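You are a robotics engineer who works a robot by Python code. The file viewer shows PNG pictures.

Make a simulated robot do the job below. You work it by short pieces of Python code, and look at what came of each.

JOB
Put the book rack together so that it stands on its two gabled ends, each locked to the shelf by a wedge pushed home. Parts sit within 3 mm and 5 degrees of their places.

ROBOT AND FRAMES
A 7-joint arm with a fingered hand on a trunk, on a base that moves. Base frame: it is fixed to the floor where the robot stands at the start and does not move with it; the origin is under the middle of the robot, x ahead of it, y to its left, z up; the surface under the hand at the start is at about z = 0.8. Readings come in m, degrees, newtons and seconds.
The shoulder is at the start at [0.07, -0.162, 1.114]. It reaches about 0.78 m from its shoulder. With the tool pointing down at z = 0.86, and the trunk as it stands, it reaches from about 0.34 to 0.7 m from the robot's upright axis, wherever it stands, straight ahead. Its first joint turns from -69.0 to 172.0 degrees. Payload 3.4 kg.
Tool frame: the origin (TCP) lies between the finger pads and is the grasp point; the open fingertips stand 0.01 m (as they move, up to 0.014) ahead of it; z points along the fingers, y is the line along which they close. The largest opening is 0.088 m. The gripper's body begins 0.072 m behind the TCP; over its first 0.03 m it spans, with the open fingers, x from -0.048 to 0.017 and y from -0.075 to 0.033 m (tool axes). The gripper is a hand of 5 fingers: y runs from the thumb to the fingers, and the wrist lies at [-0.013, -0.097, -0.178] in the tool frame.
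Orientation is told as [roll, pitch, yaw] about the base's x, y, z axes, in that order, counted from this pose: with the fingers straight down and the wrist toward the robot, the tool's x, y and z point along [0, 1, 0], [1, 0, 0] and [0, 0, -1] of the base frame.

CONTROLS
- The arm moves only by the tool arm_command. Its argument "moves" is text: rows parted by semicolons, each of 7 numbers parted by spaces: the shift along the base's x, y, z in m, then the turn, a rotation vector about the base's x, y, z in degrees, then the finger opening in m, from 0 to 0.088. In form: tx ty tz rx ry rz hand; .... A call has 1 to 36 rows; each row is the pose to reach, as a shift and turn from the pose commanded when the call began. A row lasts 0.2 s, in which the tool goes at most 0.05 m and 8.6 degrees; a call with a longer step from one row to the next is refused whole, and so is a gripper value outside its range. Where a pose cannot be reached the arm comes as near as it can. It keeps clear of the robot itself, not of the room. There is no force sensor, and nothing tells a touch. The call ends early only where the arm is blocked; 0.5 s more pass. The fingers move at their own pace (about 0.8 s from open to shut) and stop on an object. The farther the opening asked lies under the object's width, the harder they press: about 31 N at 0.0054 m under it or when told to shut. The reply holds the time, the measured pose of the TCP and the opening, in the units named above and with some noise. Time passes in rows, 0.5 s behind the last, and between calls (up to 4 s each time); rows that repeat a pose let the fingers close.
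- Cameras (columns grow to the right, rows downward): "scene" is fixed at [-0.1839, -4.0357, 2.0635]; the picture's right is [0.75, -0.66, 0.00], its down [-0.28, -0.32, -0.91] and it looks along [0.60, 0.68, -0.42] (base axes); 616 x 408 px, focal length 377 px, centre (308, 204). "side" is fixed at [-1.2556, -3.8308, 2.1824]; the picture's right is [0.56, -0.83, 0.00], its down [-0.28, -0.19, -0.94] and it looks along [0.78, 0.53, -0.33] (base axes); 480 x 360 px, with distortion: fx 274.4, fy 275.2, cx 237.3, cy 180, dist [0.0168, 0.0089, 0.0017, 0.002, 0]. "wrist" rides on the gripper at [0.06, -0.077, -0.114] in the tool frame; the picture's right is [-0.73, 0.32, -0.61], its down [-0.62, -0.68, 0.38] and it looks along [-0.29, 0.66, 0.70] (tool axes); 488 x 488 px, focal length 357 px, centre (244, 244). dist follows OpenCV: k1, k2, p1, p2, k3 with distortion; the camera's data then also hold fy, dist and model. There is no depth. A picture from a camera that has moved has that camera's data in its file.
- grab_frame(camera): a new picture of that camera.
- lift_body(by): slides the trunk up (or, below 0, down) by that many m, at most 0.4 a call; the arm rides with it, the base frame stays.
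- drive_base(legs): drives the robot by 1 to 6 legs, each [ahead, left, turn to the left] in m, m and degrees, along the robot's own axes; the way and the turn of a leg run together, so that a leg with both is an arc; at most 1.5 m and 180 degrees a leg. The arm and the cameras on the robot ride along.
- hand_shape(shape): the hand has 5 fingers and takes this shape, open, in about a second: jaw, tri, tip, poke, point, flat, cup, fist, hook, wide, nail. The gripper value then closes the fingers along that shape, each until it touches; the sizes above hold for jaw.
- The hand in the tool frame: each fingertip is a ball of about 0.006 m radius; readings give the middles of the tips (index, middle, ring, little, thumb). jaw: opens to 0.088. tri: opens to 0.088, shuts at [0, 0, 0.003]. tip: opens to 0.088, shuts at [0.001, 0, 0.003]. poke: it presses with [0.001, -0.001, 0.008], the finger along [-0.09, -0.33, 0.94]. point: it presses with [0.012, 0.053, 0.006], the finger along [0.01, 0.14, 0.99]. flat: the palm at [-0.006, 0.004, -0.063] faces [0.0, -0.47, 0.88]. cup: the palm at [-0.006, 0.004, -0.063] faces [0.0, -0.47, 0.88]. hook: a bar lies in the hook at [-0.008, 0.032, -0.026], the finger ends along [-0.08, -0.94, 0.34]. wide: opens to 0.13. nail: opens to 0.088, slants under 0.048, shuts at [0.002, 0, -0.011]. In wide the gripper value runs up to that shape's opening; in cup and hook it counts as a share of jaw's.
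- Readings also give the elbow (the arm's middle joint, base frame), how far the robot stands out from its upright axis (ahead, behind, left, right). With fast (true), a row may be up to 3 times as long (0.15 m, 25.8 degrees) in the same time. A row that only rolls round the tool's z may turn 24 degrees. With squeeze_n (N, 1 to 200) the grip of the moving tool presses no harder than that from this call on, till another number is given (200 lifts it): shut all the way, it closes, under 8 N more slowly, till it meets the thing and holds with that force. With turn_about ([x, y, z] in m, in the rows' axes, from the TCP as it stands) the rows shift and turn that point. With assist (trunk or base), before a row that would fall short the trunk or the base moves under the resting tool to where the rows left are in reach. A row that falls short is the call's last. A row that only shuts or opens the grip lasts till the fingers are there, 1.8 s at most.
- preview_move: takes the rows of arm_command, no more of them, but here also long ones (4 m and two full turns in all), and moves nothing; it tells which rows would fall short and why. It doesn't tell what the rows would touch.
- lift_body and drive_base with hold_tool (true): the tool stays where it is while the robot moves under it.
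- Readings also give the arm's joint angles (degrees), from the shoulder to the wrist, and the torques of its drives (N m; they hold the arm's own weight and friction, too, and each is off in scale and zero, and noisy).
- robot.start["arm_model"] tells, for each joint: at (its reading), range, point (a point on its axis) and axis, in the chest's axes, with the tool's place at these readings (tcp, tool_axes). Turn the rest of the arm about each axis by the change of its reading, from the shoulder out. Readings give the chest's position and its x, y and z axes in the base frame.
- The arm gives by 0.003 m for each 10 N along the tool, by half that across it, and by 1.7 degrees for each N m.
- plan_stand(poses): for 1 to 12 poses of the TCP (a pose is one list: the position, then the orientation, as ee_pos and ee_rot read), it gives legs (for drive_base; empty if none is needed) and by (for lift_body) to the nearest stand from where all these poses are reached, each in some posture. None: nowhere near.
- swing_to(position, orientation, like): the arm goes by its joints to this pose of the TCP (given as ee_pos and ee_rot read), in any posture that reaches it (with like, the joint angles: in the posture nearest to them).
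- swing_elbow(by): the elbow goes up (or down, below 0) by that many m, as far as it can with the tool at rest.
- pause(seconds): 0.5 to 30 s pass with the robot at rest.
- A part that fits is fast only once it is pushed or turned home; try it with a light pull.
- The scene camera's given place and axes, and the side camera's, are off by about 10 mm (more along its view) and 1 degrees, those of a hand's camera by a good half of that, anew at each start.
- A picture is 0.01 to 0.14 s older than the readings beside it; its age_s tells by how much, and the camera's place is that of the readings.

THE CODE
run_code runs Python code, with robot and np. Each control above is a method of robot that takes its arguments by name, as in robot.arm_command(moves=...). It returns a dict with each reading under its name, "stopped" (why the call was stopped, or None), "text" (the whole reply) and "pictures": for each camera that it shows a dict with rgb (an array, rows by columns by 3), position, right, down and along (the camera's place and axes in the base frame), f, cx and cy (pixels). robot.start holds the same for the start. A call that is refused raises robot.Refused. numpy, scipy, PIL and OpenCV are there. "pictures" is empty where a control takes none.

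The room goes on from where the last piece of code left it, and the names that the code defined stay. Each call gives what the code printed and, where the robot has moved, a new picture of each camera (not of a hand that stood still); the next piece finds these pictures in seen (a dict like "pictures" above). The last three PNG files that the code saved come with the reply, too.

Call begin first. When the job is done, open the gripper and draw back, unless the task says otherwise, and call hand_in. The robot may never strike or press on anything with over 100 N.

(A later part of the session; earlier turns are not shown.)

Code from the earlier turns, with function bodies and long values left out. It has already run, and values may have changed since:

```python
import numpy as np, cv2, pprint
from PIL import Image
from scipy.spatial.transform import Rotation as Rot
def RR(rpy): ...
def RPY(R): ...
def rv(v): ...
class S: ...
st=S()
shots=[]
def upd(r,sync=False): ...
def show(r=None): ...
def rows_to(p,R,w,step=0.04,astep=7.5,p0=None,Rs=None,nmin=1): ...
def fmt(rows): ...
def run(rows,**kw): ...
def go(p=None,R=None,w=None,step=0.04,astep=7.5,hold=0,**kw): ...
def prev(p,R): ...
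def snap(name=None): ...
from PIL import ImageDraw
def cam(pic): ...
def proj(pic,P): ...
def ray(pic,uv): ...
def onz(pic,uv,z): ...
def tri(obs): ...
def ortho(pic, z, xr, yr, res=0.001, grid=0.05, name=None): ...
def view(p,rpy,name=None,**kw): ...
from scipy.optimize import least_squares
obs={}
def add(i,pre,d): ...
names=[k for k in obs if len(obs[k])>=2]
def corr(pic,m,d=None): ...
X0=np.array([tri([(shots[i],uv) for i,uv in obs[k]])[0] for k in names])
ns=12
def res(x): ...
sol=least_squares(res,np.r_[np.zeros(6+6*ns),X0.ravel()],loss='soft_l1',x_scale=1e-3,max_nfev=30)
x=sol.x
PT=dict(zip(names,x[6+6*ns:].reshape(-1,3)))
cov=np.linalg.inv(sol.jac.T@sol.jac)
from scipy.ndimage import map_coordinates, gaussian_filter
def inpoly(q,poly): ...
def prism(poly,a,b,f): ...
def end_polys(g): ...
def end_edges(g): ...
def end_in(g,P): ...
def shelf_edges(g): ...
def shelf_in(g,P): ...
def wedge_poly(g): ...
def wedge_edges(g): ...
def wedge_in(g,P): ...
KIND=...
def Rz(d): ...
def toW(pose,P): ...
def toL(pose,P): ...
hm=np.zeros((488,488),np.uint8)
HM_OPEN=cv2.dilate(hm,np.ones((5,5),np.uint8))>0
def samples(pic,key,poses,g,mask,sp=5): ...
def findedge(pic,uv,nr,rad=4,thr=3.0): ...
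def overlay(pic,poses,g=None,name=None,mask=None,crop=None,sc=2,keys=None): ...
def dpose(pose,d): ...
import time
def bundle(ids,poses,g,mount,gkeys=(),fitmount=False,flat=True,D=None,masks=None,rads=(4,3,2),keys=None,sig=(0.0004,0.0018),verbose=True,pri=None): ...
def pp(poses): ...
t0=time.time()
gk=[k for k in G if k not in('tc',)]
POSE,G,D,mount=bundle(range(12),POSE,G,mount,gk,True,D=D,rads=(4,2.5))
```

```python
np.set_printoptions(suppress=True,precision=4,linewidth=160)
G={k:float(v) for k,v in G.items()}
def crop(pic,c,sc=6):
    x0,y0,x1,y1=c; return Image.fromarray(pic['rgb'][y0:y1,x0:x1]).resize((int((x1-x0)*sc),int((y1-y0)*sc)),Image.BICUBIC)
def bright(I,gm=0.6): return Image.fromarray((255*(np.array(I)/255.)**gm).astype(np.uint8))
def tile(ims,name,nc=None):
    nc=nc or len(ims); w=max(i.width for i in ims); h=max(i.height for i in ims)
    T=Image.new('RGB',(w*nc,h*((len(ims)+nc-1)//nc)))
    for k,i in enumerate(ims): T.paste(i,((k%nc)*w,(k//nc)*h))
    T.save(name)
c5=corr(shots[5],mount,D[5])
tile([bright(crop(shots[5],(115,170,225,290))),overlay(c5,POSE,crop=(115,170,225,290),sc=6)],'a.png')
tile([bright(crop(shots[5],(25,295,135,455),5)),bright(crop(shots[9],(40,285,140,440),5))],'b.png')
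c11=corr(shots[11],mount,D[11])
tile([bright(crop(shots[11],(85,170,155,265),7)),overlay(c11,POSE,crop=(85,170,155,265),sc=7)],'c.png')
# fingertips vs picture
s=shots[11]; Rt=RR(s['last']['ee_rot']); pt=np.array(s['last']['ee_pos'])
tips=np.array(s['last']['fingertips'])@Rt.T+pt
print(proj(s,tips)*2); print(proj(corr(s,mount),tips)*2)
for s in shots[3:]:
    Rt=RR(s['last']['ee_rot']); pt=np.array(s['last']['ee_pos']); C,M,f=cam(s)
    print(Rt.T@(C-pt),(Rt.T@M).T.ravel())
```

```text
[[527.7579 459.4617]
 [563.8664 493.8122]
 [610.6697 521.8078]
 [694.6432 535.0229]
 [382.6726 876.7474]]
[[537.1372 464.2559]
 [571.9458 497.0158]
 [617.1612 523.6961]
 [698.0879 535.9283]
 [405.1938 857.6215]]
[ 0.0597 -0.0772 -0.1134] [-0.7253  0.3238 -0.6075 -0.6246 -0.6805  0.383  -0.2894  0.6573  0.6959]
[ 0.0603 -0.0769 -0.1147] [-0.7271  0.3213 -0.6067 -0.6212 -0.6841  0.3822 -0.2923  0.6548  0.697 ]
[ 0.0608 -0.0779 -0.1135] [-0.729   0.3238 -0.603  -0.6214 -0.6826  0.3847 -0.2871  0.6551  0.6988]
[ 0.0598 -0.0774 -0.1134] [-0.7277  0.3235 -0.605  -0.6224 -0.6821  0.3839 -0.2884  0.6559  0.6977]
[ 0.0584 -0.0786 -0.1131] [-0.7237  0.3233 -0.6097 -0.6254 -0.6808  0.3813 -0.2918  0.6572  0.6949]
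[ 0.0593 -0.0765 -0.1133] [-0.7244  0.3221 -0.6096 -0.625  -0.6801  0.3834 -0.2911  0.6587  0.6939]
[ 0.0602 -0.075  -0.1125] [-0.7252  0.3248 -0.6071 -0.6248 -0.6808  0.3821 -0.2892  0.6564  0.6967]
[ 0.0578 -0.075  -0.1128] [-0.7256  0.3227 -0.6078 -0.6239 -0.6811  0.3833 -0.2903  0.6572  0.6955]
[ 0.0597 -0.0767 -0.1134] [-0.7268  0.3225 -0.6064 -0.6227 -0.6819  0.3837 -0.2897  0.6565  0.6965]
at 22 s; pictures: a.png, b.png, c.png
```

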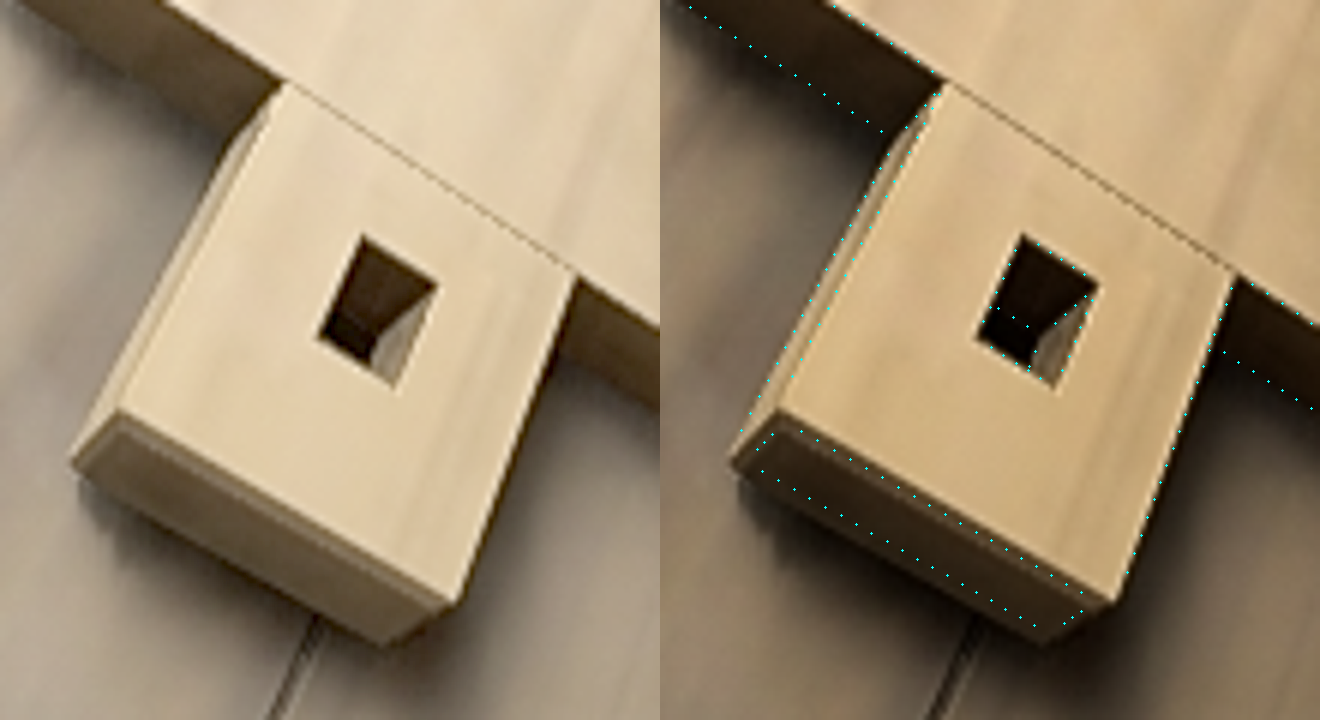

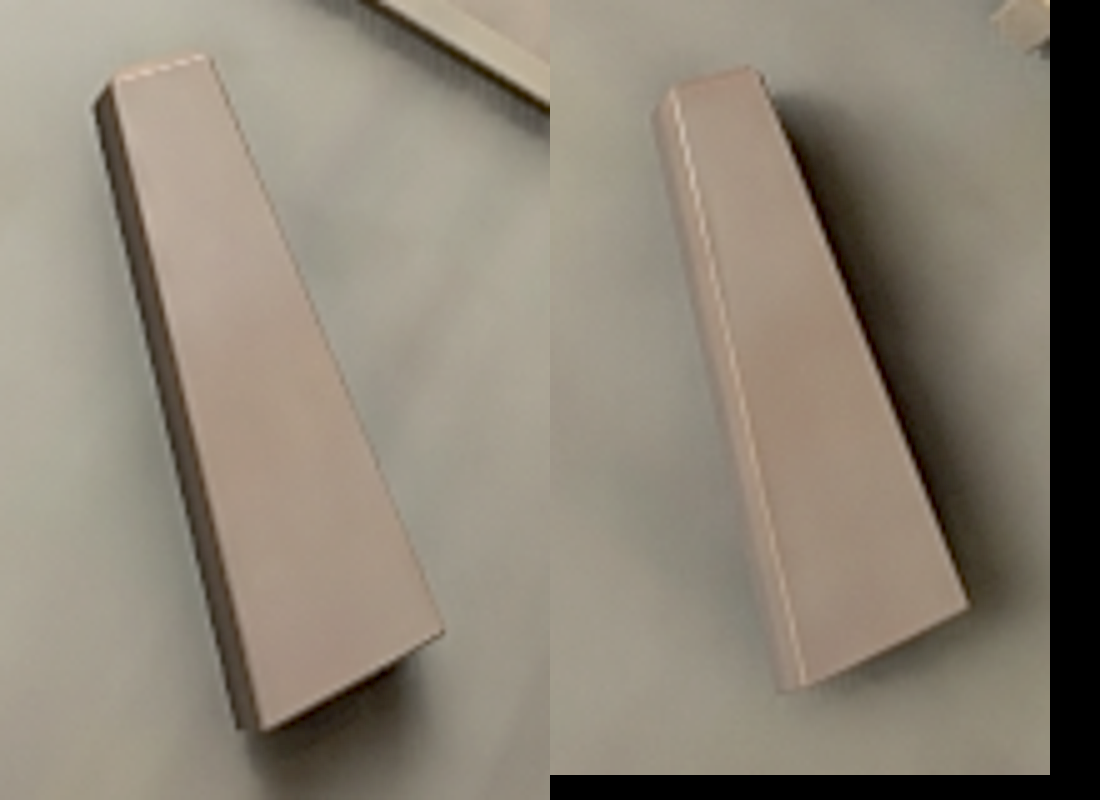

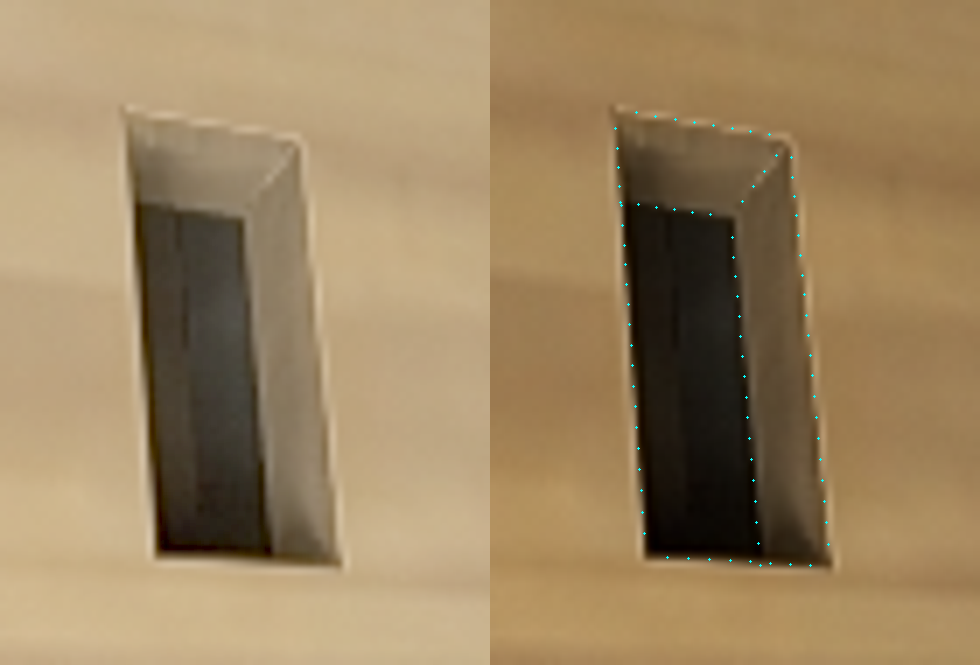

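```python
CS=[corr(shots[i],mount,D[i]) for i in range(12)]
def pz(i,uv,z=0.80): return onz(CS[i],np.array(uv)/2,z).round(4)
print('left edge',pz(5,(0,114)),pz(5,(178,0)),pz(2,(305,2)),pz(2,(395,20)),pz(4,(515,150)),pz(4,(310,0)))
print('front edge',pz(4,(30,0)),pz(4,(100,480)),pz(4,(187,970)),pz(3,(0,655)),pz(3,(148,972)),pz(10,(0,800)),pz(10,(200,972)),pz(1,(0,745)))
print('right edge',pz(10,(716,272)),pz(10,(497,915)),pz(9,(505,972)),pz(11,(665,217)),pz(11,(711,340)))
print('back',pz(11,(190,0)),pz(5,(820,255)),pz(5,(585,5)),pz(8,(385,0)))
print('tray',tri([(CS[5],(70/2,492/2)),(CS[6],(149/2,200/2)),(CS[2],(409/2,931/2))]),pz(10,(375,726),.81),pz(10,(618,340),.81),pz(8,(325,171),.81))
print('batten',tri([(CS[10],(266/2,243/2)),(CS[9],(125/2,461/2))]),tri([(CS[10],(381/2,362/2)),(CS[9],(270/2,591/2))]))
for k in 'WV':
    g=dict(G); g['ws']=0
    P2,g2,_,_=bundle(range(12),POSE,g,mount,['ws','wL','w0','w1','wT'],D=D,keys=[k],rads=(2.5,2),verbose=False,sig=(0.0004,0.0018))
    print(k,{a:round(g2[a]*1000,2) for a in ['ws','wL','w0','w1','wT']},P2[k][0],Rot.from_matrix(P2[k][1]).as_euler('xyz',degrees=True))
tile([ortho(CS[5],0.8175,(0.50,0.60),(-0.045,0.055),res=0.00015,grid=0.02),ortho(CS[9],0.8175,(0.465,0.565),(-0.385,-0.285),res=0.00015,grid=0.02)],'a.png')
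ortho(CS[5],0.80,(0.2,1.1),(-0.1,1.1),name='b.png',grid=0.1)
```

```text
left edge [0.3959 0.1997 0.8   ] [0.4039 0.3346 0.8   ] [0.8619 0.7456 0.8   ] [0.981  0.7413 0.8   ] [0.9797 0.7329 0.8   ] [0.683 0.758 0.8  ]
front edge [0.4153 0.4889 0.8   ] [0.3941 0.2027 0.8   ] [0.3873 0.0637 0.8   ] [0.4    0.2654 0.8   ] [0.391  0.1553 0.8   ] [ 0.3647 -0.325   0.8   ] [ 0.3517 -0.3959  0.8   ] [0.3898 0.1143 0.8   ]
right edge [ 0.9348 -0.5182  0.8   ] [ 0.4044 -0.4865  0.8   ] [ 0.5045 -0.4923  0.8   ] [ 0.9322 -0.5198  0.8   ] [ 0.7982 -0.507   0.8   ]
back [ 0.9702 -0.095   0.8   ] [1.0036 0.7508 0.8   ] [0.6202 0.7648 0.8   ] [0.9726 0.1268 0.8   ]
tray (array([0.4899, 0.0699, 0.8069]), [array([-1.6, -0.8]), array([-0.8,  0.4]), array([ 0.8, -1.5])]) [ 0.4327 -0.4077  0.81  ] [ 0.7255 -0.4449  0.81  ] [0.7836 0.0291 0.81  ]
batten (array([ 0.5801, -0.2667,  0.8093]), [array([-0.4, -0.3]), array([0.4, 0.2])]) (array([ 0.5723, -0.3351,  0.8082]), [array([-0.4, -0.2]), array([0.5, 0.2])])
W {'ws': np.float64(0.5), 'wL': np.float64(72.81), 'w0': np.float64(10.63), 'w1': np.float64(20.36), 'wT': np.float64(11.42)} [ 0.5701 -0.018   0.8121] [-0.0002  0.0002 43.3477]
V {'ws': np.float64(-0.32), 'wL': np.float64(73.6), 'w0': np.float64(10.88), 'w1': np.float64(20.03), 'wT': np.float64(11.87)} [ 0.4947 -0.3605  0.8109] [  0.0001   0.0015 -38.0246]
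at 22 s; pictures: a.png, b.png
```

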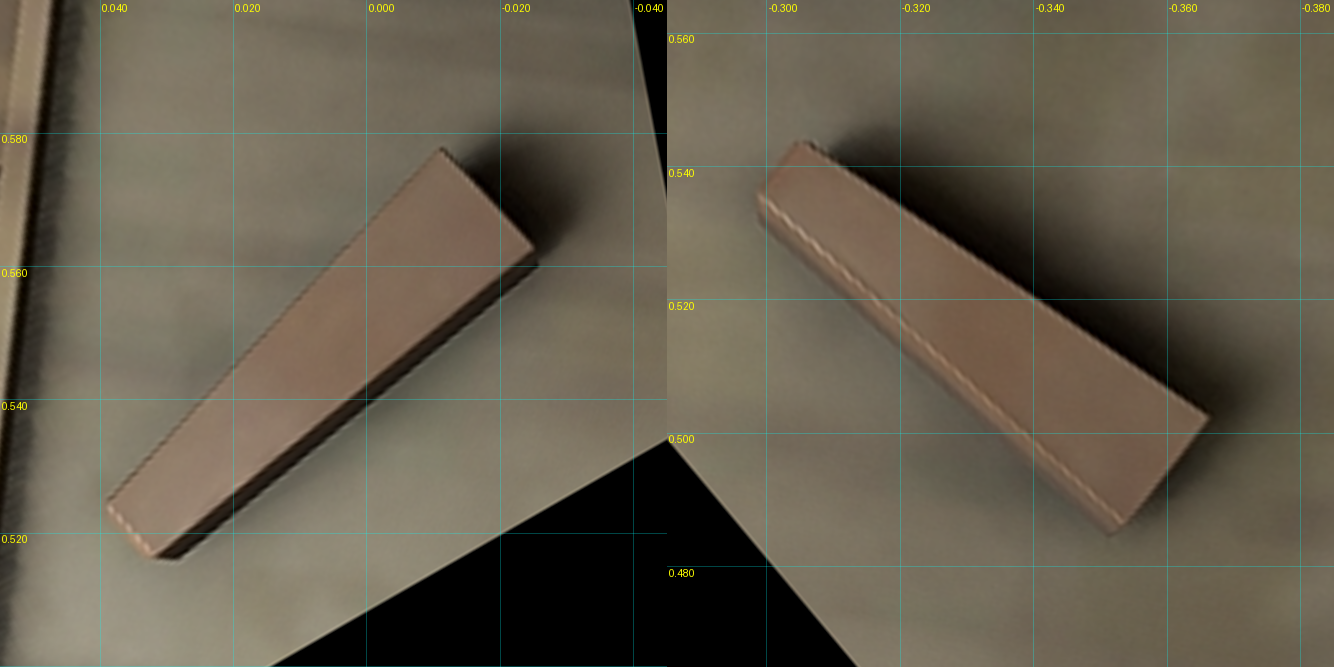

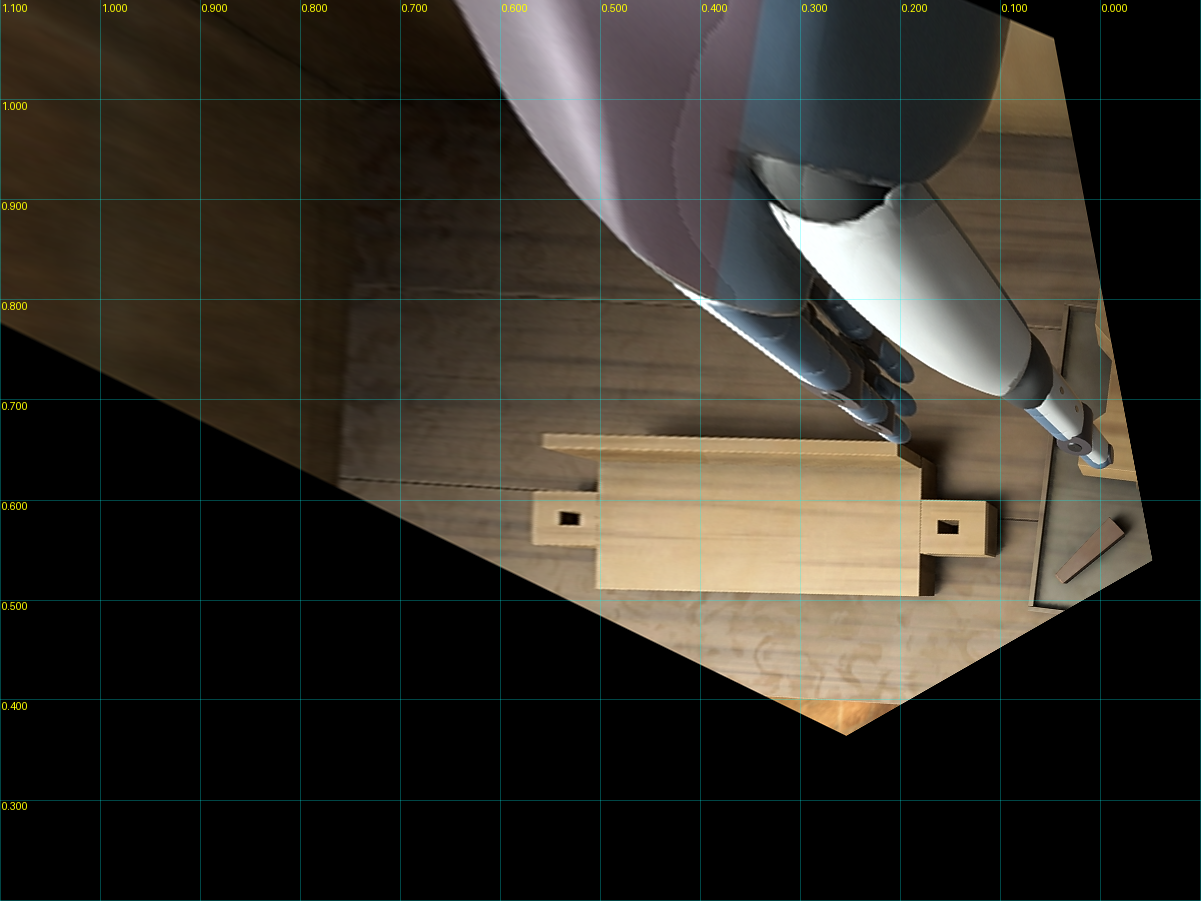

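```python
CAMP=np.mean([RR(s['last']['ee_rot']).T@(cam(s)[0]-np.array(s['last']['ee_pos'])) for s in shots],0)
CAMR=Rot.from_matrix([RR(s['last']['ee_rot']).T@cam(s)[1] for s in shots]).mean().as_matrix()
print(CAMP,CAMR.T)
go([0.45,0.0,1.02],[0,0,0])
H={}
for w in (0.04,0.018,0.0):
    go(w=w,hold=4); print(st.last['width'],st.last['fingertips']); H[w]=snap()
def toolpic(pic):
    q=dict(pic); q['position']=CAMP; q['right'],q['down'],q['along']=CAMR.T; return corr(q,mount)
def planeview(pic,x,res=0.0002,name=None):
    q=toolpic(pic); ys=np.arange(-0.07,0.08,res); zs=np.arange(-0.10,0.03,res); Y,Z=np.meshgrid(ys,zs)
    uv=proj(q,np.c_[np.full(Y.size,x),Y.ravel(),Z.ravel()]).astype(np.float32)-0.5
    I=Image.fromarray(cv2.remap(pic['rgb'],uv[:,0].reshape(Y.shape),uv[:,1].reshape(Y.shape),cv2.INTER_CUBIC)); d=ImageDraw.Draw(I,'RGBA')
    for y in np.arange(-0.06,0.08,0.02): u=(y+0.07)/res; d.line([(u,0),(u,I.height)],fill=(0,255,255,90)); d.text((u+2,2),'%.2f'%y,fill=(255,255,0))
    for z in np.arange(-0.10,0.03,0.02): v=(z+0.1)/res; d.line([(0,v),(I.width,v)],fill=(0,255,255,90)); d.text((2,v),'%.2f'%z,fill=(255,255,0))
    return I
tile([Image.fromarray(H[w]['rgb']) for w in H],'a.png')
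tile([planeview(shots[11],0.005),planeview(H[0.04],0.005),planeview(H[0.018],0.005),planeview(H[0.0],0.005)],'b.png',2)
```

```text
[ 0.0597 -0.0769 -0.1134] [[-0.7261  0.3232 -0.6069]
 [-0.6235 -0.6815  0.3831]
 [-0.2898  0.6566  0.6963]]
0.0392 [[0.0051, 0.0261, 0.0035], [-0.0089, 0.0257, 0.0032], [-0.0239, 0.026, -0.0005], [-0.0353, 0.0287, -0.0114], [-0.0006, -0.0259, 0.0029]]
shot 12
0.0177 [[0.0048, 0.0149, 0.0033], [-0.0089, 0.0154, 0.0036], [-0.0228, 0.0151, 0.0001], [-0.0364, 0.0165, -0.0105], [0.0001, -0.0159, 0.0027]]
shot 13
0.0001 [[0.0055, -0.0012, 0.0018], [-0.0091, 0.0027, 0.002], [-0.0227, 0.0018, 0.0001], [-0.0358, 0.0039, -0.0097], [-0.001, 0.0082, -0.0019]]
shot 14
at 29 s; pictures: scene, wrist, side, a.png, b.png
```

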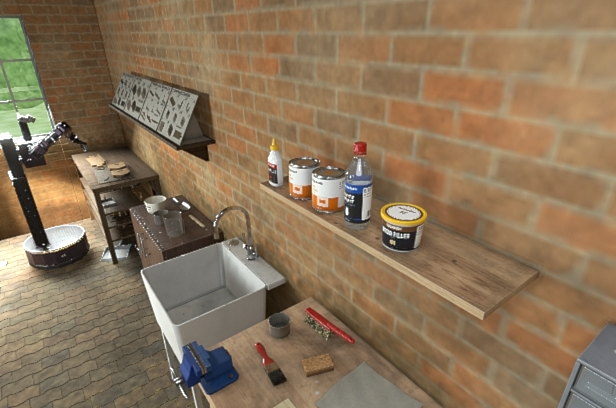

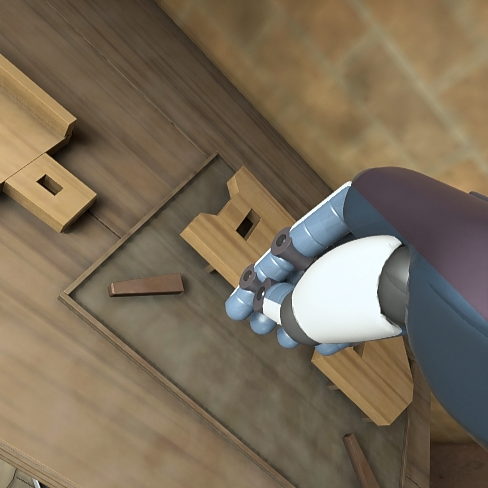

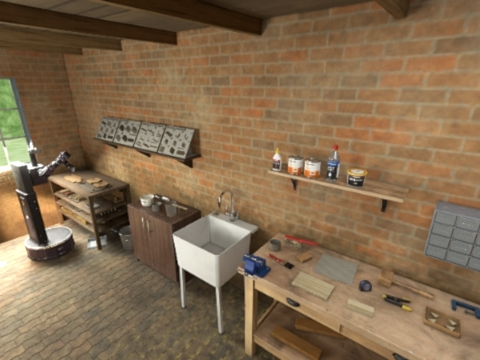

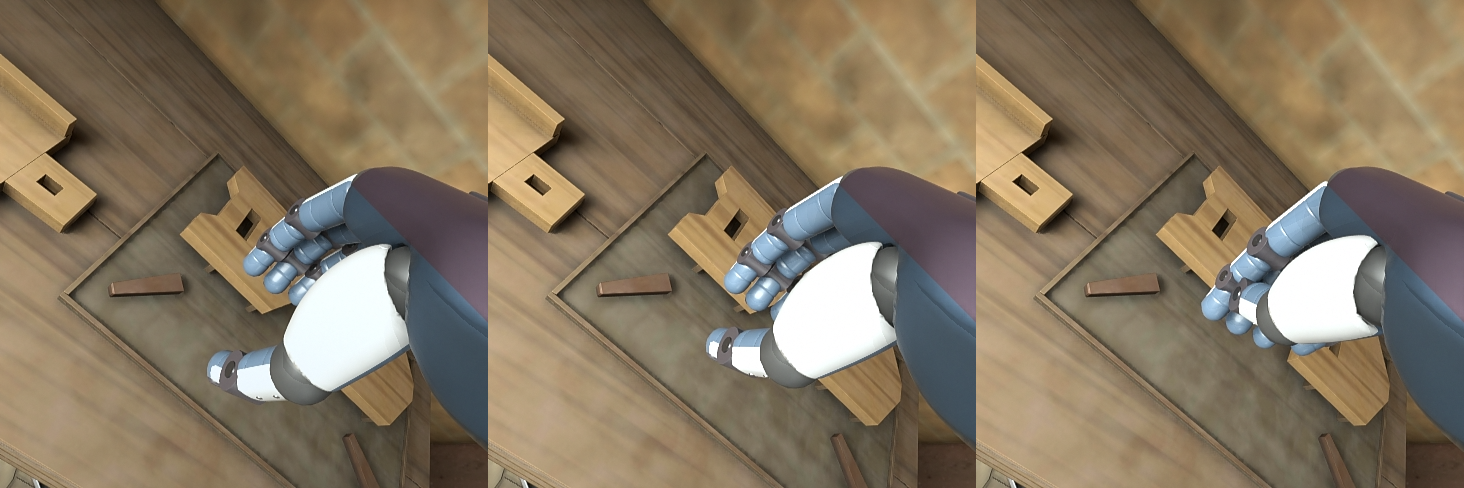

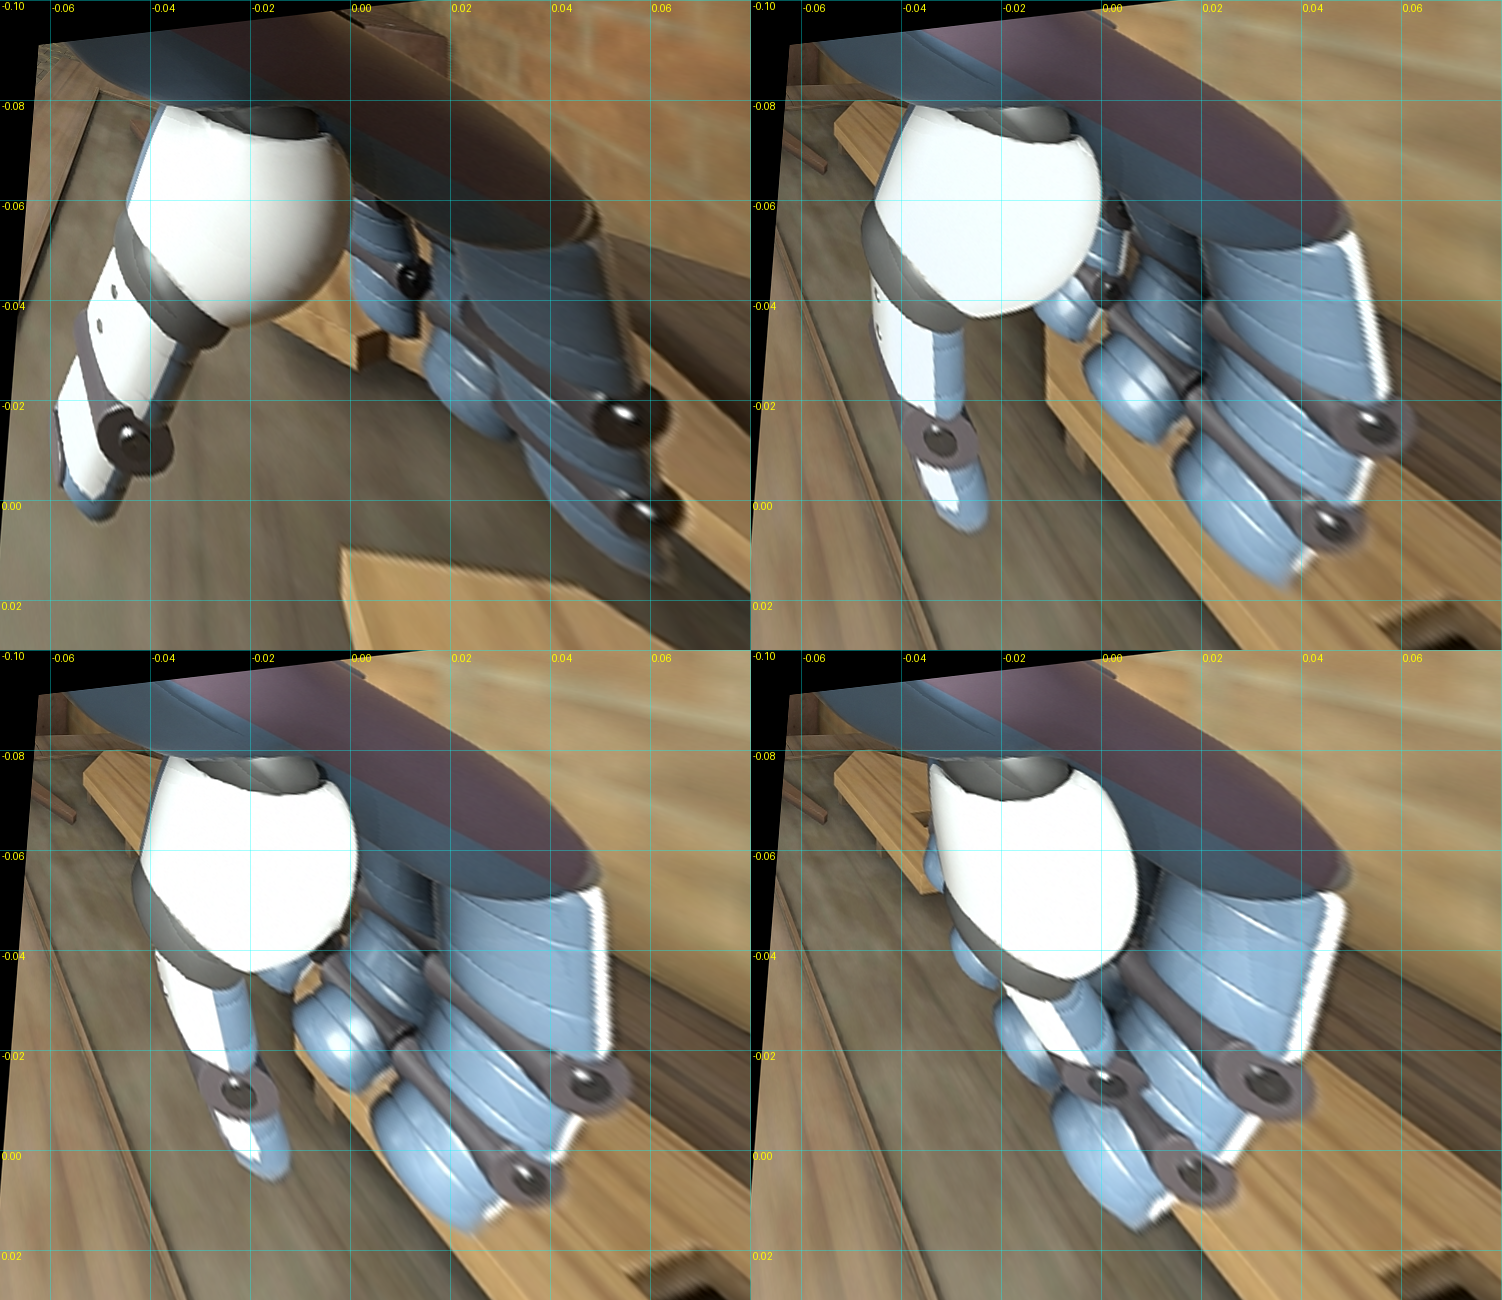

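```python
ims=[]
for sh in ('tip','tri','nail'):
    r=upd(robot.hand_shape(shape=sh)); st.w=0.088
    go(w=0.035,hold=4); print(sh,st.last['width'],st.last['fingertips'])
    go(w=0.013,hold=4); print(sh,st.last['width'],st.last['fingertips']); H[sh]=snap(); ims.append(Image.fromarray(H[sh]['rgb']))
r=upd(robot.hand_shape(shape='jaw')); st.w=0.088; show()
tile(ims,'a.png')
print(robot.plan_stand(poses=[[0.33,0.30,0.91,0,0,180],[0.45,0.30,0.96,0,0,180]]))
print(robot.plan_stand(poses=[[0.64,-0.366,0.84,70,0,0]]))
```

```text
tip 0.0349 [[0.0002, 0.0232, 0.0031], [-0.0085, -0.0026, -0.0394], [-0.021, -0.0055, -0.0456], [-0.031, -0.0075, -0.0516], [-0.0002, -0.0247, 0.0031]]
tip 0.0123 [[0.0014, 0.0116, 0.0028], [-0.0085, -0.0026, -0.0394], [-0.0209, -0.0061, -0.0471], [-0.0301, -0.0069, -0.052], [-0.0004, -0.0131, 0.0035]]
shot 15
tri 0.0355 [[0.0073, 0.0234, 0.0024], [-0.0069, 0.0232, 0.0026], [-0.021, -0.0059, -0.0467], [-0.0312, -0.0076, -0.0511], [-0.0001, -0.0239, 0.0019]]
tri 0.0123 [[0.0083, 0.0118, 0.0027], [-0.0069, 0.0119, 0.0033], [-0.021, -0.0059, -0.0467], [-0.0306, -0.0075, -0.0521], [0.0, -0.0132, 0.0026]]
shot 16
nail 0.0346 [[0.0017, 0.0231, -0.0096], [-0.0077, -0.003, -0.0401], [-0.021, -0.0059, -0.0467], [-0.0313, -0.0072, -0.0526], [0.0009, -0.0241, -0.0108]]
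nail 0.0129 [[0.0022, 0.0126, -0.0111], [-0.0067, -0.0023, -0.0397], [-0.021, -0.0059, -0.0467], [-0.03, -0.0073, -0.0516], [0.0018, -0.0133, -0.0116]]
shot 17
t 45.9 pos [0.4517, 0.0021, 1.021] rot [0.1, -0.1, -0.1] w 0.0813 stopped None
  J [130.9, 19.5, -119.4, 121.9, 77.4, -64.5, 104.5] T [11.23, 0.73, 4.31, -2.71, -0.52, -0.15, 0.02] cmd [0.45 0.   1.02] [0. 0. 0.]
{'stopped': None, 'text': 'legs: [[0.075, 0.3, 0.0]]\nby: 0.0', 'legs': [[0.075, 0.3, 0.0]], 'by': 0.0, 'pictures': {}}
{'stopped': None, 'text': 'legs: [[0.0, -0.3, 0.0], [0.0, 0.0, 15.0]]\nby: -0.2', 'legs': [[0.0, -0.3, 0.0], [0.0, 0.0, 15.0]], 'by': -0.2, 'pictures': {}}
at 46 s; pictures: scene, wrist, side, a.png
```

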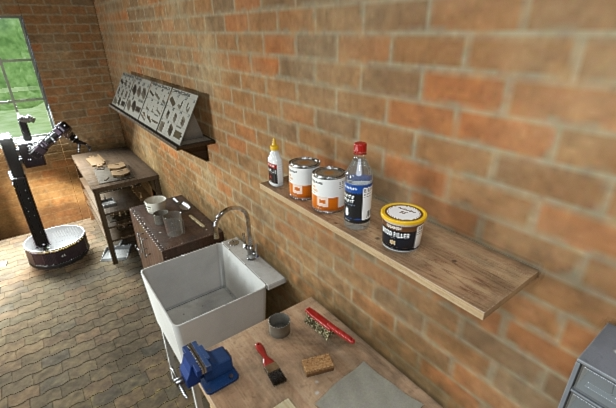

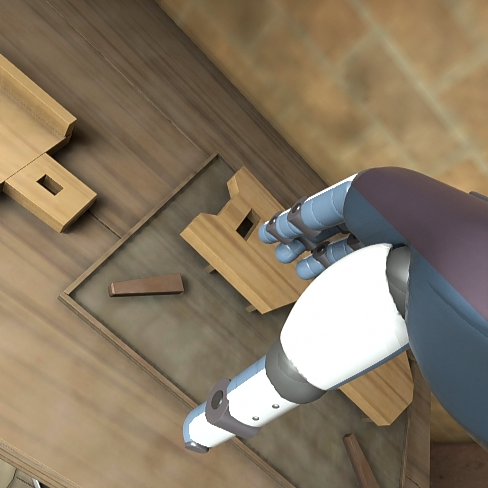

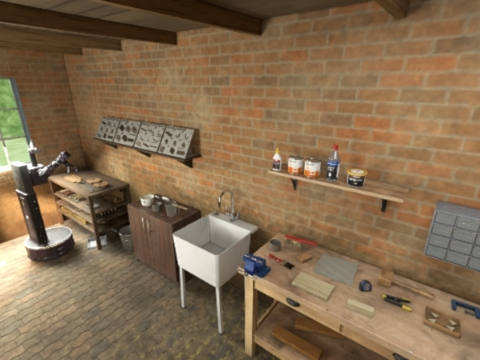

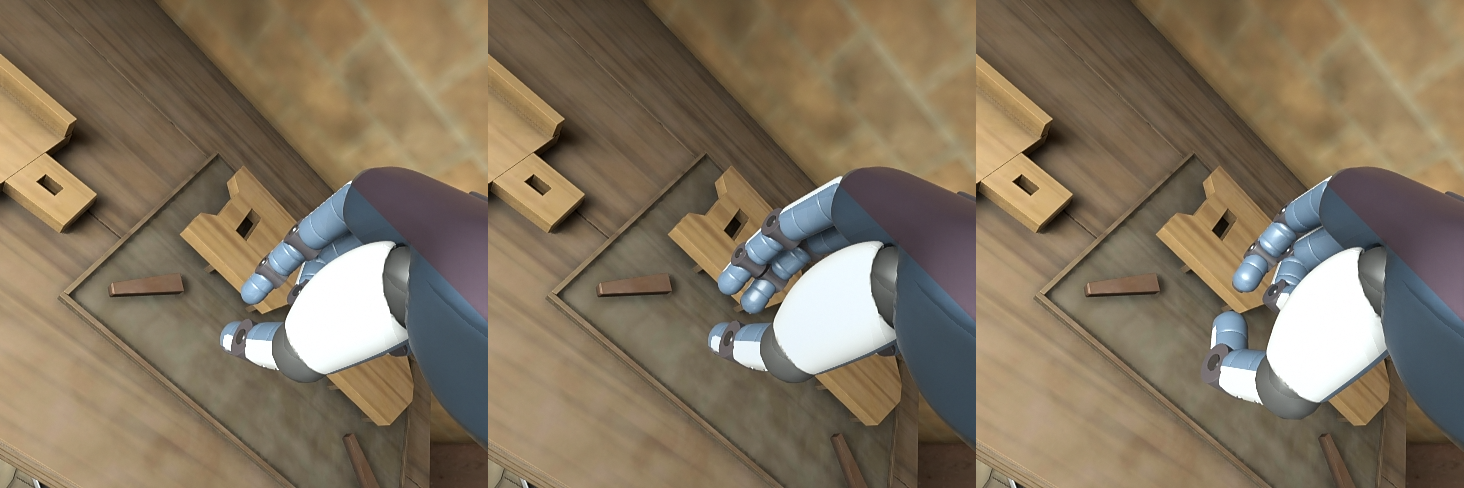

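```python
AM=robot.start['arm_model']; AT=np.array(AM['at']); RG=np.array(AM['range']); JP=np.array(AM['point']); JA=np.array(AM['axis']); JA/=np.linalg.norm(JA,axis=1,keepdims=True)
T0=np.array(AM['tcp']); TA=Rot.from_matrix(np.array(AM['tool_axes']).T).as_matrix()
def rod(a,t):
    K=np.array([[0,-a[2],a[1]],[a[2],0,-a[0]],[-a[1],a[0],0]]); return np.eye(3)+np.sin(t)*K+(1-np.cos(t))*K@K
def fk(q,full=False):
    R=np.eye(3); t=np.zeros(3); pts=[];ax=[]
    for i in range(7):
        pts.append(R@JP[i]+t); ax.append(R@JA[i])
        Ri=rod(JA[i],np.radians(q[i]-AT[i])); t=R@(JP[i]-Ri@JP[i])+t; R=R@Ri
    return (R@T0+t,R@TA,np.array(pts),np.array(ax)) if full else (R@T0+t,R@TA)
def ik(p,R,q0,it=80):
    q=np.array(q0,float); mid=RG.mean(1); hw=(RG[:,1]-RG[:,0])/2
    for k in range(it):
        pp_,RR_,pts,ax=fk(q,True); e=np.r_[p-pp_,0.25*Rot.from_matrix(R@RR_.T).as_rotvec()]
        J=np.r_[np.cross(ax,pp_-pts).T,0.25*ax.T]; Ji=J.T@np.linalg.inv(J@J.T+1e-4*np.eye(6))
        u=(q-mid)/hw; gq=-0.25*u**5*(k<it-8)
        dq=Ji@e+(np.eye(7)-Ji@J)@gq; dq*=min(1,0.3/np.abs(dq).max()); q=np.clip(q+np.degrees(dq),RG[:,0],RG[:,1])
    return q,np.linalg.norm(e),np.minimum(q-RG[:,0],RG[:,1]-q).min()
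def best(p,R,base,cz,seeds=None):
    R=RR(R) if np.ndim(R)==1 else R; B=Rz(base[2]); c=np.array([base[0],base[1],cz]); out=[]
    for q0 in seeds or [[110,30,-110,90,80,-50,70],[110,30,-110,90,110,-50,-70],[90,40,-100,80,0,-40,0],[60,60,-60,80,-60,30,0],[80,50,-80,80,-90,40,100]]:
        q,e,m=ik(B.T@(np.array(p)-c),B.T@R,q0)
        if e<0.002: out.append((round(m),q.round(0),(B@fk(q,True)[2][3]+c).round(2)))
    return sorted(out,key=lambda a:-a[0])
def axes(z,y):
    z=np.array(z,float); z/=np.linalg.norm(z); y=np.array(y,float); y-=z*(y@z); y/=np.linalg.norm(y); return np.c_[np.cross(y,z),y,z]
print(fk(st.last['joint angles'])[0]+st.last['chest position'],st.last['ee_pos'])
print('inner view')
for base in [(0.08,-0.1,90),(0.05,-0.15,70),(0.05,0.0,90),(0.05,-0.1,60),(0.05,0.1,100)]:
    for cz in (1.11,1.25,1.4):
        o=best([0.33,0.32,0.905],[0,0,177],base,cz); print(base,cz,o[:1])
print('pick B')
for base in [(0.05,-0.2,0),(0.05,-0.4,0),(0.05,-0.4,30),(0.05,-0.1,0)]:
    for cz in (1.0,1.11,1.25):
        d=Rz(-6.8)@[0,1,0]; R=axes(d*np.cos(.35)+np.array([0,0,-np.sin(.35)]),[0,0,-1])
        o=best([0.645,-0.368,0.84],R,base,cz); print(base,cz,o[:1])
```

```text
[0.4511 0.0037 1.0205] [0.4517, 0.0021, 1.021]
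inner view
(0.08, -0.1, 90) 1.11 [(14, array([ 89.,  73., -94., 102., -58.,  67., 113.]), array([0.53, 0.09, 1.11]))]
(0.08, -0.1, 90) 1.25 [(26, array([ 61.,  67., -85.,  92., -63.,  55., 101.]), array([0.51, 0.1 , 1.18]))]
(0.08, -0.1, 90) 1.4 [(31, array([ 43.,  50., -80.,  64., -59.,  50.,  79.]), array([0.46, 0.12, 1.24]))]
(0.05, -0.15, 70) 1.11 [(9, array([  95.,   33., -107.,   66.,  -42.,   72.,   95.]), array([0.45, 0.07, 1.13]))]
(0.05, -0.15, 70) 1.25 [(13, array([  76.,   27., -100.,   53.,  -51.,   68.,   85.]), array([0.43, 0.08, 1.18]))]
(0.05, -0.15, 70) 1.4 []
(0.05, 0.0, 90) 1.11 [(15, array([ 52.,  93., -59., 120., -57.,  66., 110.]), array([0.52, 0.08, 1.12]))]
(0.05, 0.0, 90) 1.25 [(32, array([ 39.,  84., -70., 110., 116., -49., -83.]), array([0.51, 0.11, 1.21]))]
(0.05, 0.0, 90) 1.4 [(39, array([ 29.,  65., -75.,  84., -60.,  42.,  78.]), array([0.48, 0.15, 1.27]))]
(0.05, -0.1, 60) 1.11 [(11, array([  96.,   27., -107.,   73.,  -43.,   70.,   97.]), array([0.47, 0.07, 1.13]))]
(0.05, -0.1, 60) 1.25 [(16, array([  76.,   22., -101.,   62.,  -54.,   65.,   88.]), array([0.45, 0.08, 1.18]))]
(0.05, -0.1, 60) 1.4 []
(0.05, 0.1, 100) 1.11 [(8, array([ 66., 128., -87., 136., 129., -60., -87.]), array([0.48, 0.09, 1.18]))]
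(0.05, 0.1, 100) 1.25 [(19, array([  56.,  109., -110.,  125.,  125.,  -32., -103.]), array([0.5 , 0.18, 1.29]))]
(0.05, 0.1, 100) 1.4 [(45, array([  5.,  82., -78.,  99., -21.,  20.,  39.]), array([0.49, 0.26, 1.33]))]
pick B
(0.05, -0.2, 0) 1.0 [(10, array([  95.,   44., -103.,   63.,  -51.,   71.,  -72.]), array([ 0.36, -0.55,  1.02]))]
(0.05, -0.2, 0) 1.11 [(16, array([ 79.,  41., -95.,  57., -57.,  65., -79.]), array([ 0.37, -0.54,  1.06]))]
(0.05, -0.2, 0) 1.25 []
(0.05, -0.4, 0) 1.0 [(20, array([ 92.,  25., -97.,  70., -63.,  61., -45.]), array([ 0.41, -0.66,  1.01]))]
(0.05, -0.4, 0) 1.11 [(25, array([ 77.,  22., -91.,  64., -72.,  56., -51.]), array([ 0.41, -0.65,  1.04]))]
(0.05, -0.4, 0) 1.25 [(27, array([ 60.,   9., -82.,  33., -74.,  54., -75.]), array([ 0.39, -0.58,  1.1 ]))]
(0.05, -0.4, 30) 1.0 [(20, array([ 87.,  72., -88.,  96., 107., -61., 145.]), array([ 0.44, -0.69,  1.  ]))]
(0.05, -0.4, 30) 1.11 [(31, array([ 63.,  69., -77.,  91., 102., -50., 139.]), array([ 0.44, -0.68,  1.05]))]
(0.05, -0.4, 30) 1.25 [(41, array([ 45.,  56., -72.,  71., -75.,  40., -59.]), array([ 0.43, -0.64,  1.12]))]
(0.05, -0.1, 0) 1.0 []
(0.05, -0.1, 0) 1.11 [(3, array([  79.,   39.,  -99.,   31.,  -47.,   78., -100.]), array([ 0.37, -0.43,  1.06]))]
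(0.05, -0.1, 0) 1.25 []
at 46 s; pictures: none, as the robot has not moved
```

```python
def base(): return np.array(st.last['robot x, y, heading'])
def drive_to(x,y,h,**kw):
    b=base(); legs=[]; d=Rz(-b[2])@[x-b[0],y-b[1],0]
    if np.hypot(d[0],d[1])>0.004: legs.append([float(d[0]),float(d[1]),0.0])
    if abs(h-b[2])>0.7: legs.append([0.0,0.0,float(h-b[2])])
    if not legs: return
    r=upd(robot.drive_base(legs=legs,**kw),True); print('base',r['robot x, y, heading'],r['stopped'],r['stands out']); return r
drive_to(0.03,0.28,0); show()
A=[];B=[]
for i in range(8):
    r=upd(robot.pause(seconds=0.5)); A.append(r['ee_pos']+r['ee_rot'])
    pic=robot.grab_frame(camera='wrist')['pictures']['wrist']; C,M,f=cam(pic); Rt=M@CAMR.T; B.append(list(C-Rt@CAMP)+list(RPY(Rt)))
for i in range(4):
    pic=robot.grab_frame(camera='wrist')['pictures']['wrist']; C,M,f=cam(pic); Rt=M@CAMR.T; B.append(list(C-Rt@CAMP)+list(RPY(Rt)))
print(np.array(A)); print(np.array(B))
```

```text
base [0.0312, 0.2774, -0.1] None [0.514, 0.261, 0.261, 0.309]
t 48.4 pos [0.4817, 0.2808, 1.0201] rot [0.1, -0.2, -0.2] w 0.0823 stopped None
  J [130.9, 19.5, -119.3, 122.0, 77.4, -64.5, 104.6] T [10.95, 0.38, 4.02, -2.48, -0.45, -0.17, 0.02] cmd [0.4817 0.2808 1.0201] [ 0.1 -0.2 -0.2]
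[[ 0.4817  0.2805  1.02    0.1    -0.2    -0.2   ]
 [ 0.4817  0.2805  1.0201  0.1    -0.2    -0.2   ]
 [ 0.4817  0.2805  1.0201  0.1    -0.2    -0.2   ]
 [ 0.4817  0.2805  1.0201  0.1    -0.2    -0.2   ]
 [ 0.4817  0.2805  1.0201  0.1    -0.2    -0.2   ]
 [ 0.4817  0.2805  1.0201  0.1    -0.2    -0.2   ]
 [ 0.4817  0.2805  1.0201  0.1    -0.2    -0.2   ]
 [ 0.4817  0.2805  1.0201  0.1    -0.2    -0.2   ]]
[[ 0.4819  0.281   1.0216  0.033  -0.1782 -0.1724]
 [ 0.4819  0.281   1.0216  0.0348 -0.1819 -0.1745]
 [ 0.482   0.281   1.0216  0.0348 -0.1839 -0.1736]
 [ 0.4819  0.281   1.0216  0.0348 -0.1819 -0.1745]
 [ 0.4819  0.281   1.0216  0.0359 -0.1819 -0.1764]
 [ 0.4819  0.281   1.0216  0.0348 -0.1819 -0.1745]
 [ 0.4819  0.281   1.0216  0.0359 -0.1819 -0.1764]
 [ 0.4819  0.281   1.0216  0.0348 -0.1801 -0.1724]
 [ 0.4819  0.281   1.0216  0.0348 -0.1801 -0.1724]
 [ 0.4819  0.281   1.0216  0.0348 -0.1801 -0.1724]
 [ 0.4819  0.281   1.0216  0.0348 -0.1801 -0.1724]
 [ 0.4819  0.281   1.0216  0.0348 -0.1801 -0.1724]]
at 52 s; pictures: scene, wrist, side
```

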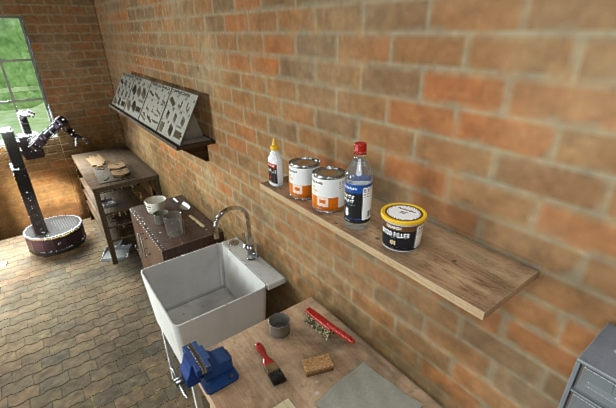

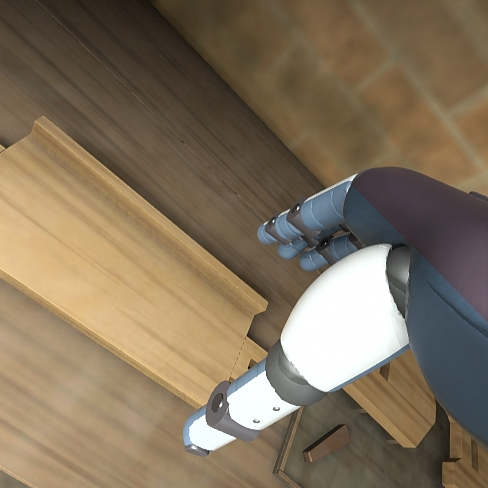

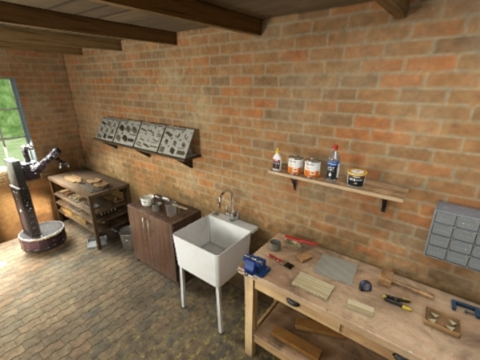

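```python
PALM=np.zeros((488,488),np.uint8)
cv2.fillPoly(PALM,[np.array([(690,400),(720,335),(790,325),(976,380),(976,920),(880,840),(815,700),(650,740),(570,690),(590,600),(690,500)])//2],1)
def handmask(pic):
    im=cv2.GaussianBlur(pic['rgb'].astype(np.float32),(0,0),1.0)
    m=((im[...,2]>0.93*im[...,0])&(im.sum(2)>75)).astype(np.uint8); m[:150]=0; m[:,:150]=0
    m=cv2.morphologyEx(m,cv2.MORPH_OPEN,np.ones((3,3),np.uint8))|PALM
    m=cv2.morphologyEx(m,cv2.MORPH_CLOSE,np.ones((9,9),np.uint8))
    n,l=cv2.connectedComponents(m); m=(l==l[300,450]).astype(np.uint8)
    return cv2.dilate(m,np.ones((9,9),np.uint8))>0
def look(name=None):
    p=snap(name); p['mask']=handmask(p); return len(shots)-1
def CC(i): return corr(shots[i],mount)
def toolof(i):
    C,M,f=cam(shots[i]); Rt=M@CAMR.T; return C-Rt@CAMP,Rt
def loc(ids,keys,flat=True,rads=(6,4,2.5,2),poses=None,**kw):
    P,g,D,m=bundle(ids,poses or POSE,G,mount,keys=keys,flat=flat,rads=rads,verbose=False,**kw); loc.D=D; loc.ids=list(ids)
    pp({k:P[k] for k in keys}); return P
def ov(i,P,name=None,**kw):
    d=loc.D[loc.ids.index(i)] if i in getattr(loc,'ids',[]) else None
    return overlay(corr(shots[i],mount,d),P,name=name,mask=shots[i].get('mask'),**kw)
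go([0.52,0.30,0.96],[0,0,0],w=0.04,hold=3); i1=look()
lip=toW(POSE['S'],np.array([0.059,0,0])); print(lip)
go([lip[0],lip[1],0.88],[0,0,-1.3],hold=3); i2=look(); show()
P=loc([i1,i2],['S']); pp(POSE); print(loc.D)
ov(i1,P,'a.png'); ov(i2,P,'b.png')
```

```text
shot 18
[0.6317 0.313  0.8005]
shot 19
t 55.5 pos [0.633, 0.3133, 0.8797] rot [0.0, 0.1, -1.2] w 0.0399 stopped None
  J [98.3, 8.6, -117.6, 79.3, 63.0, -57.3, 87.0] T [15.87, 0.28, 4.96, -1.3, -0.49, -0.09, 0.08] cmd [0.6317 0.313  0.88  ] [ 0.   0.  -1.3]
S [0.5737 0.3135 0.7998] [-0.01 -0.   -1.22]
A [0.6889 0.0034 0.831 ] [ -0.02  -0.02 173.18]
B [ 0.6623 -0.2191  0.8309] [ -0.01  -0.01 173.18]
S [0.5727 0.3144 0.8005] [ 0.   -0.01 -1.32]
W [ 0.5704 -0.0182  0.8117] [ 0.   -0.   42.98]
V [ 0.4947 -0.3602  0.8118] [  0.    0.  -37.7]
[[ 0.0003 -0.0002 -0.0001 -0.0005 -0.0005  0.0004]
 [-0.0003  0.0002  0.0001  0.002   0.0012 -0.001 ]]
at 55 s; pictures: scene, wrist, side, a.png, b.png
```

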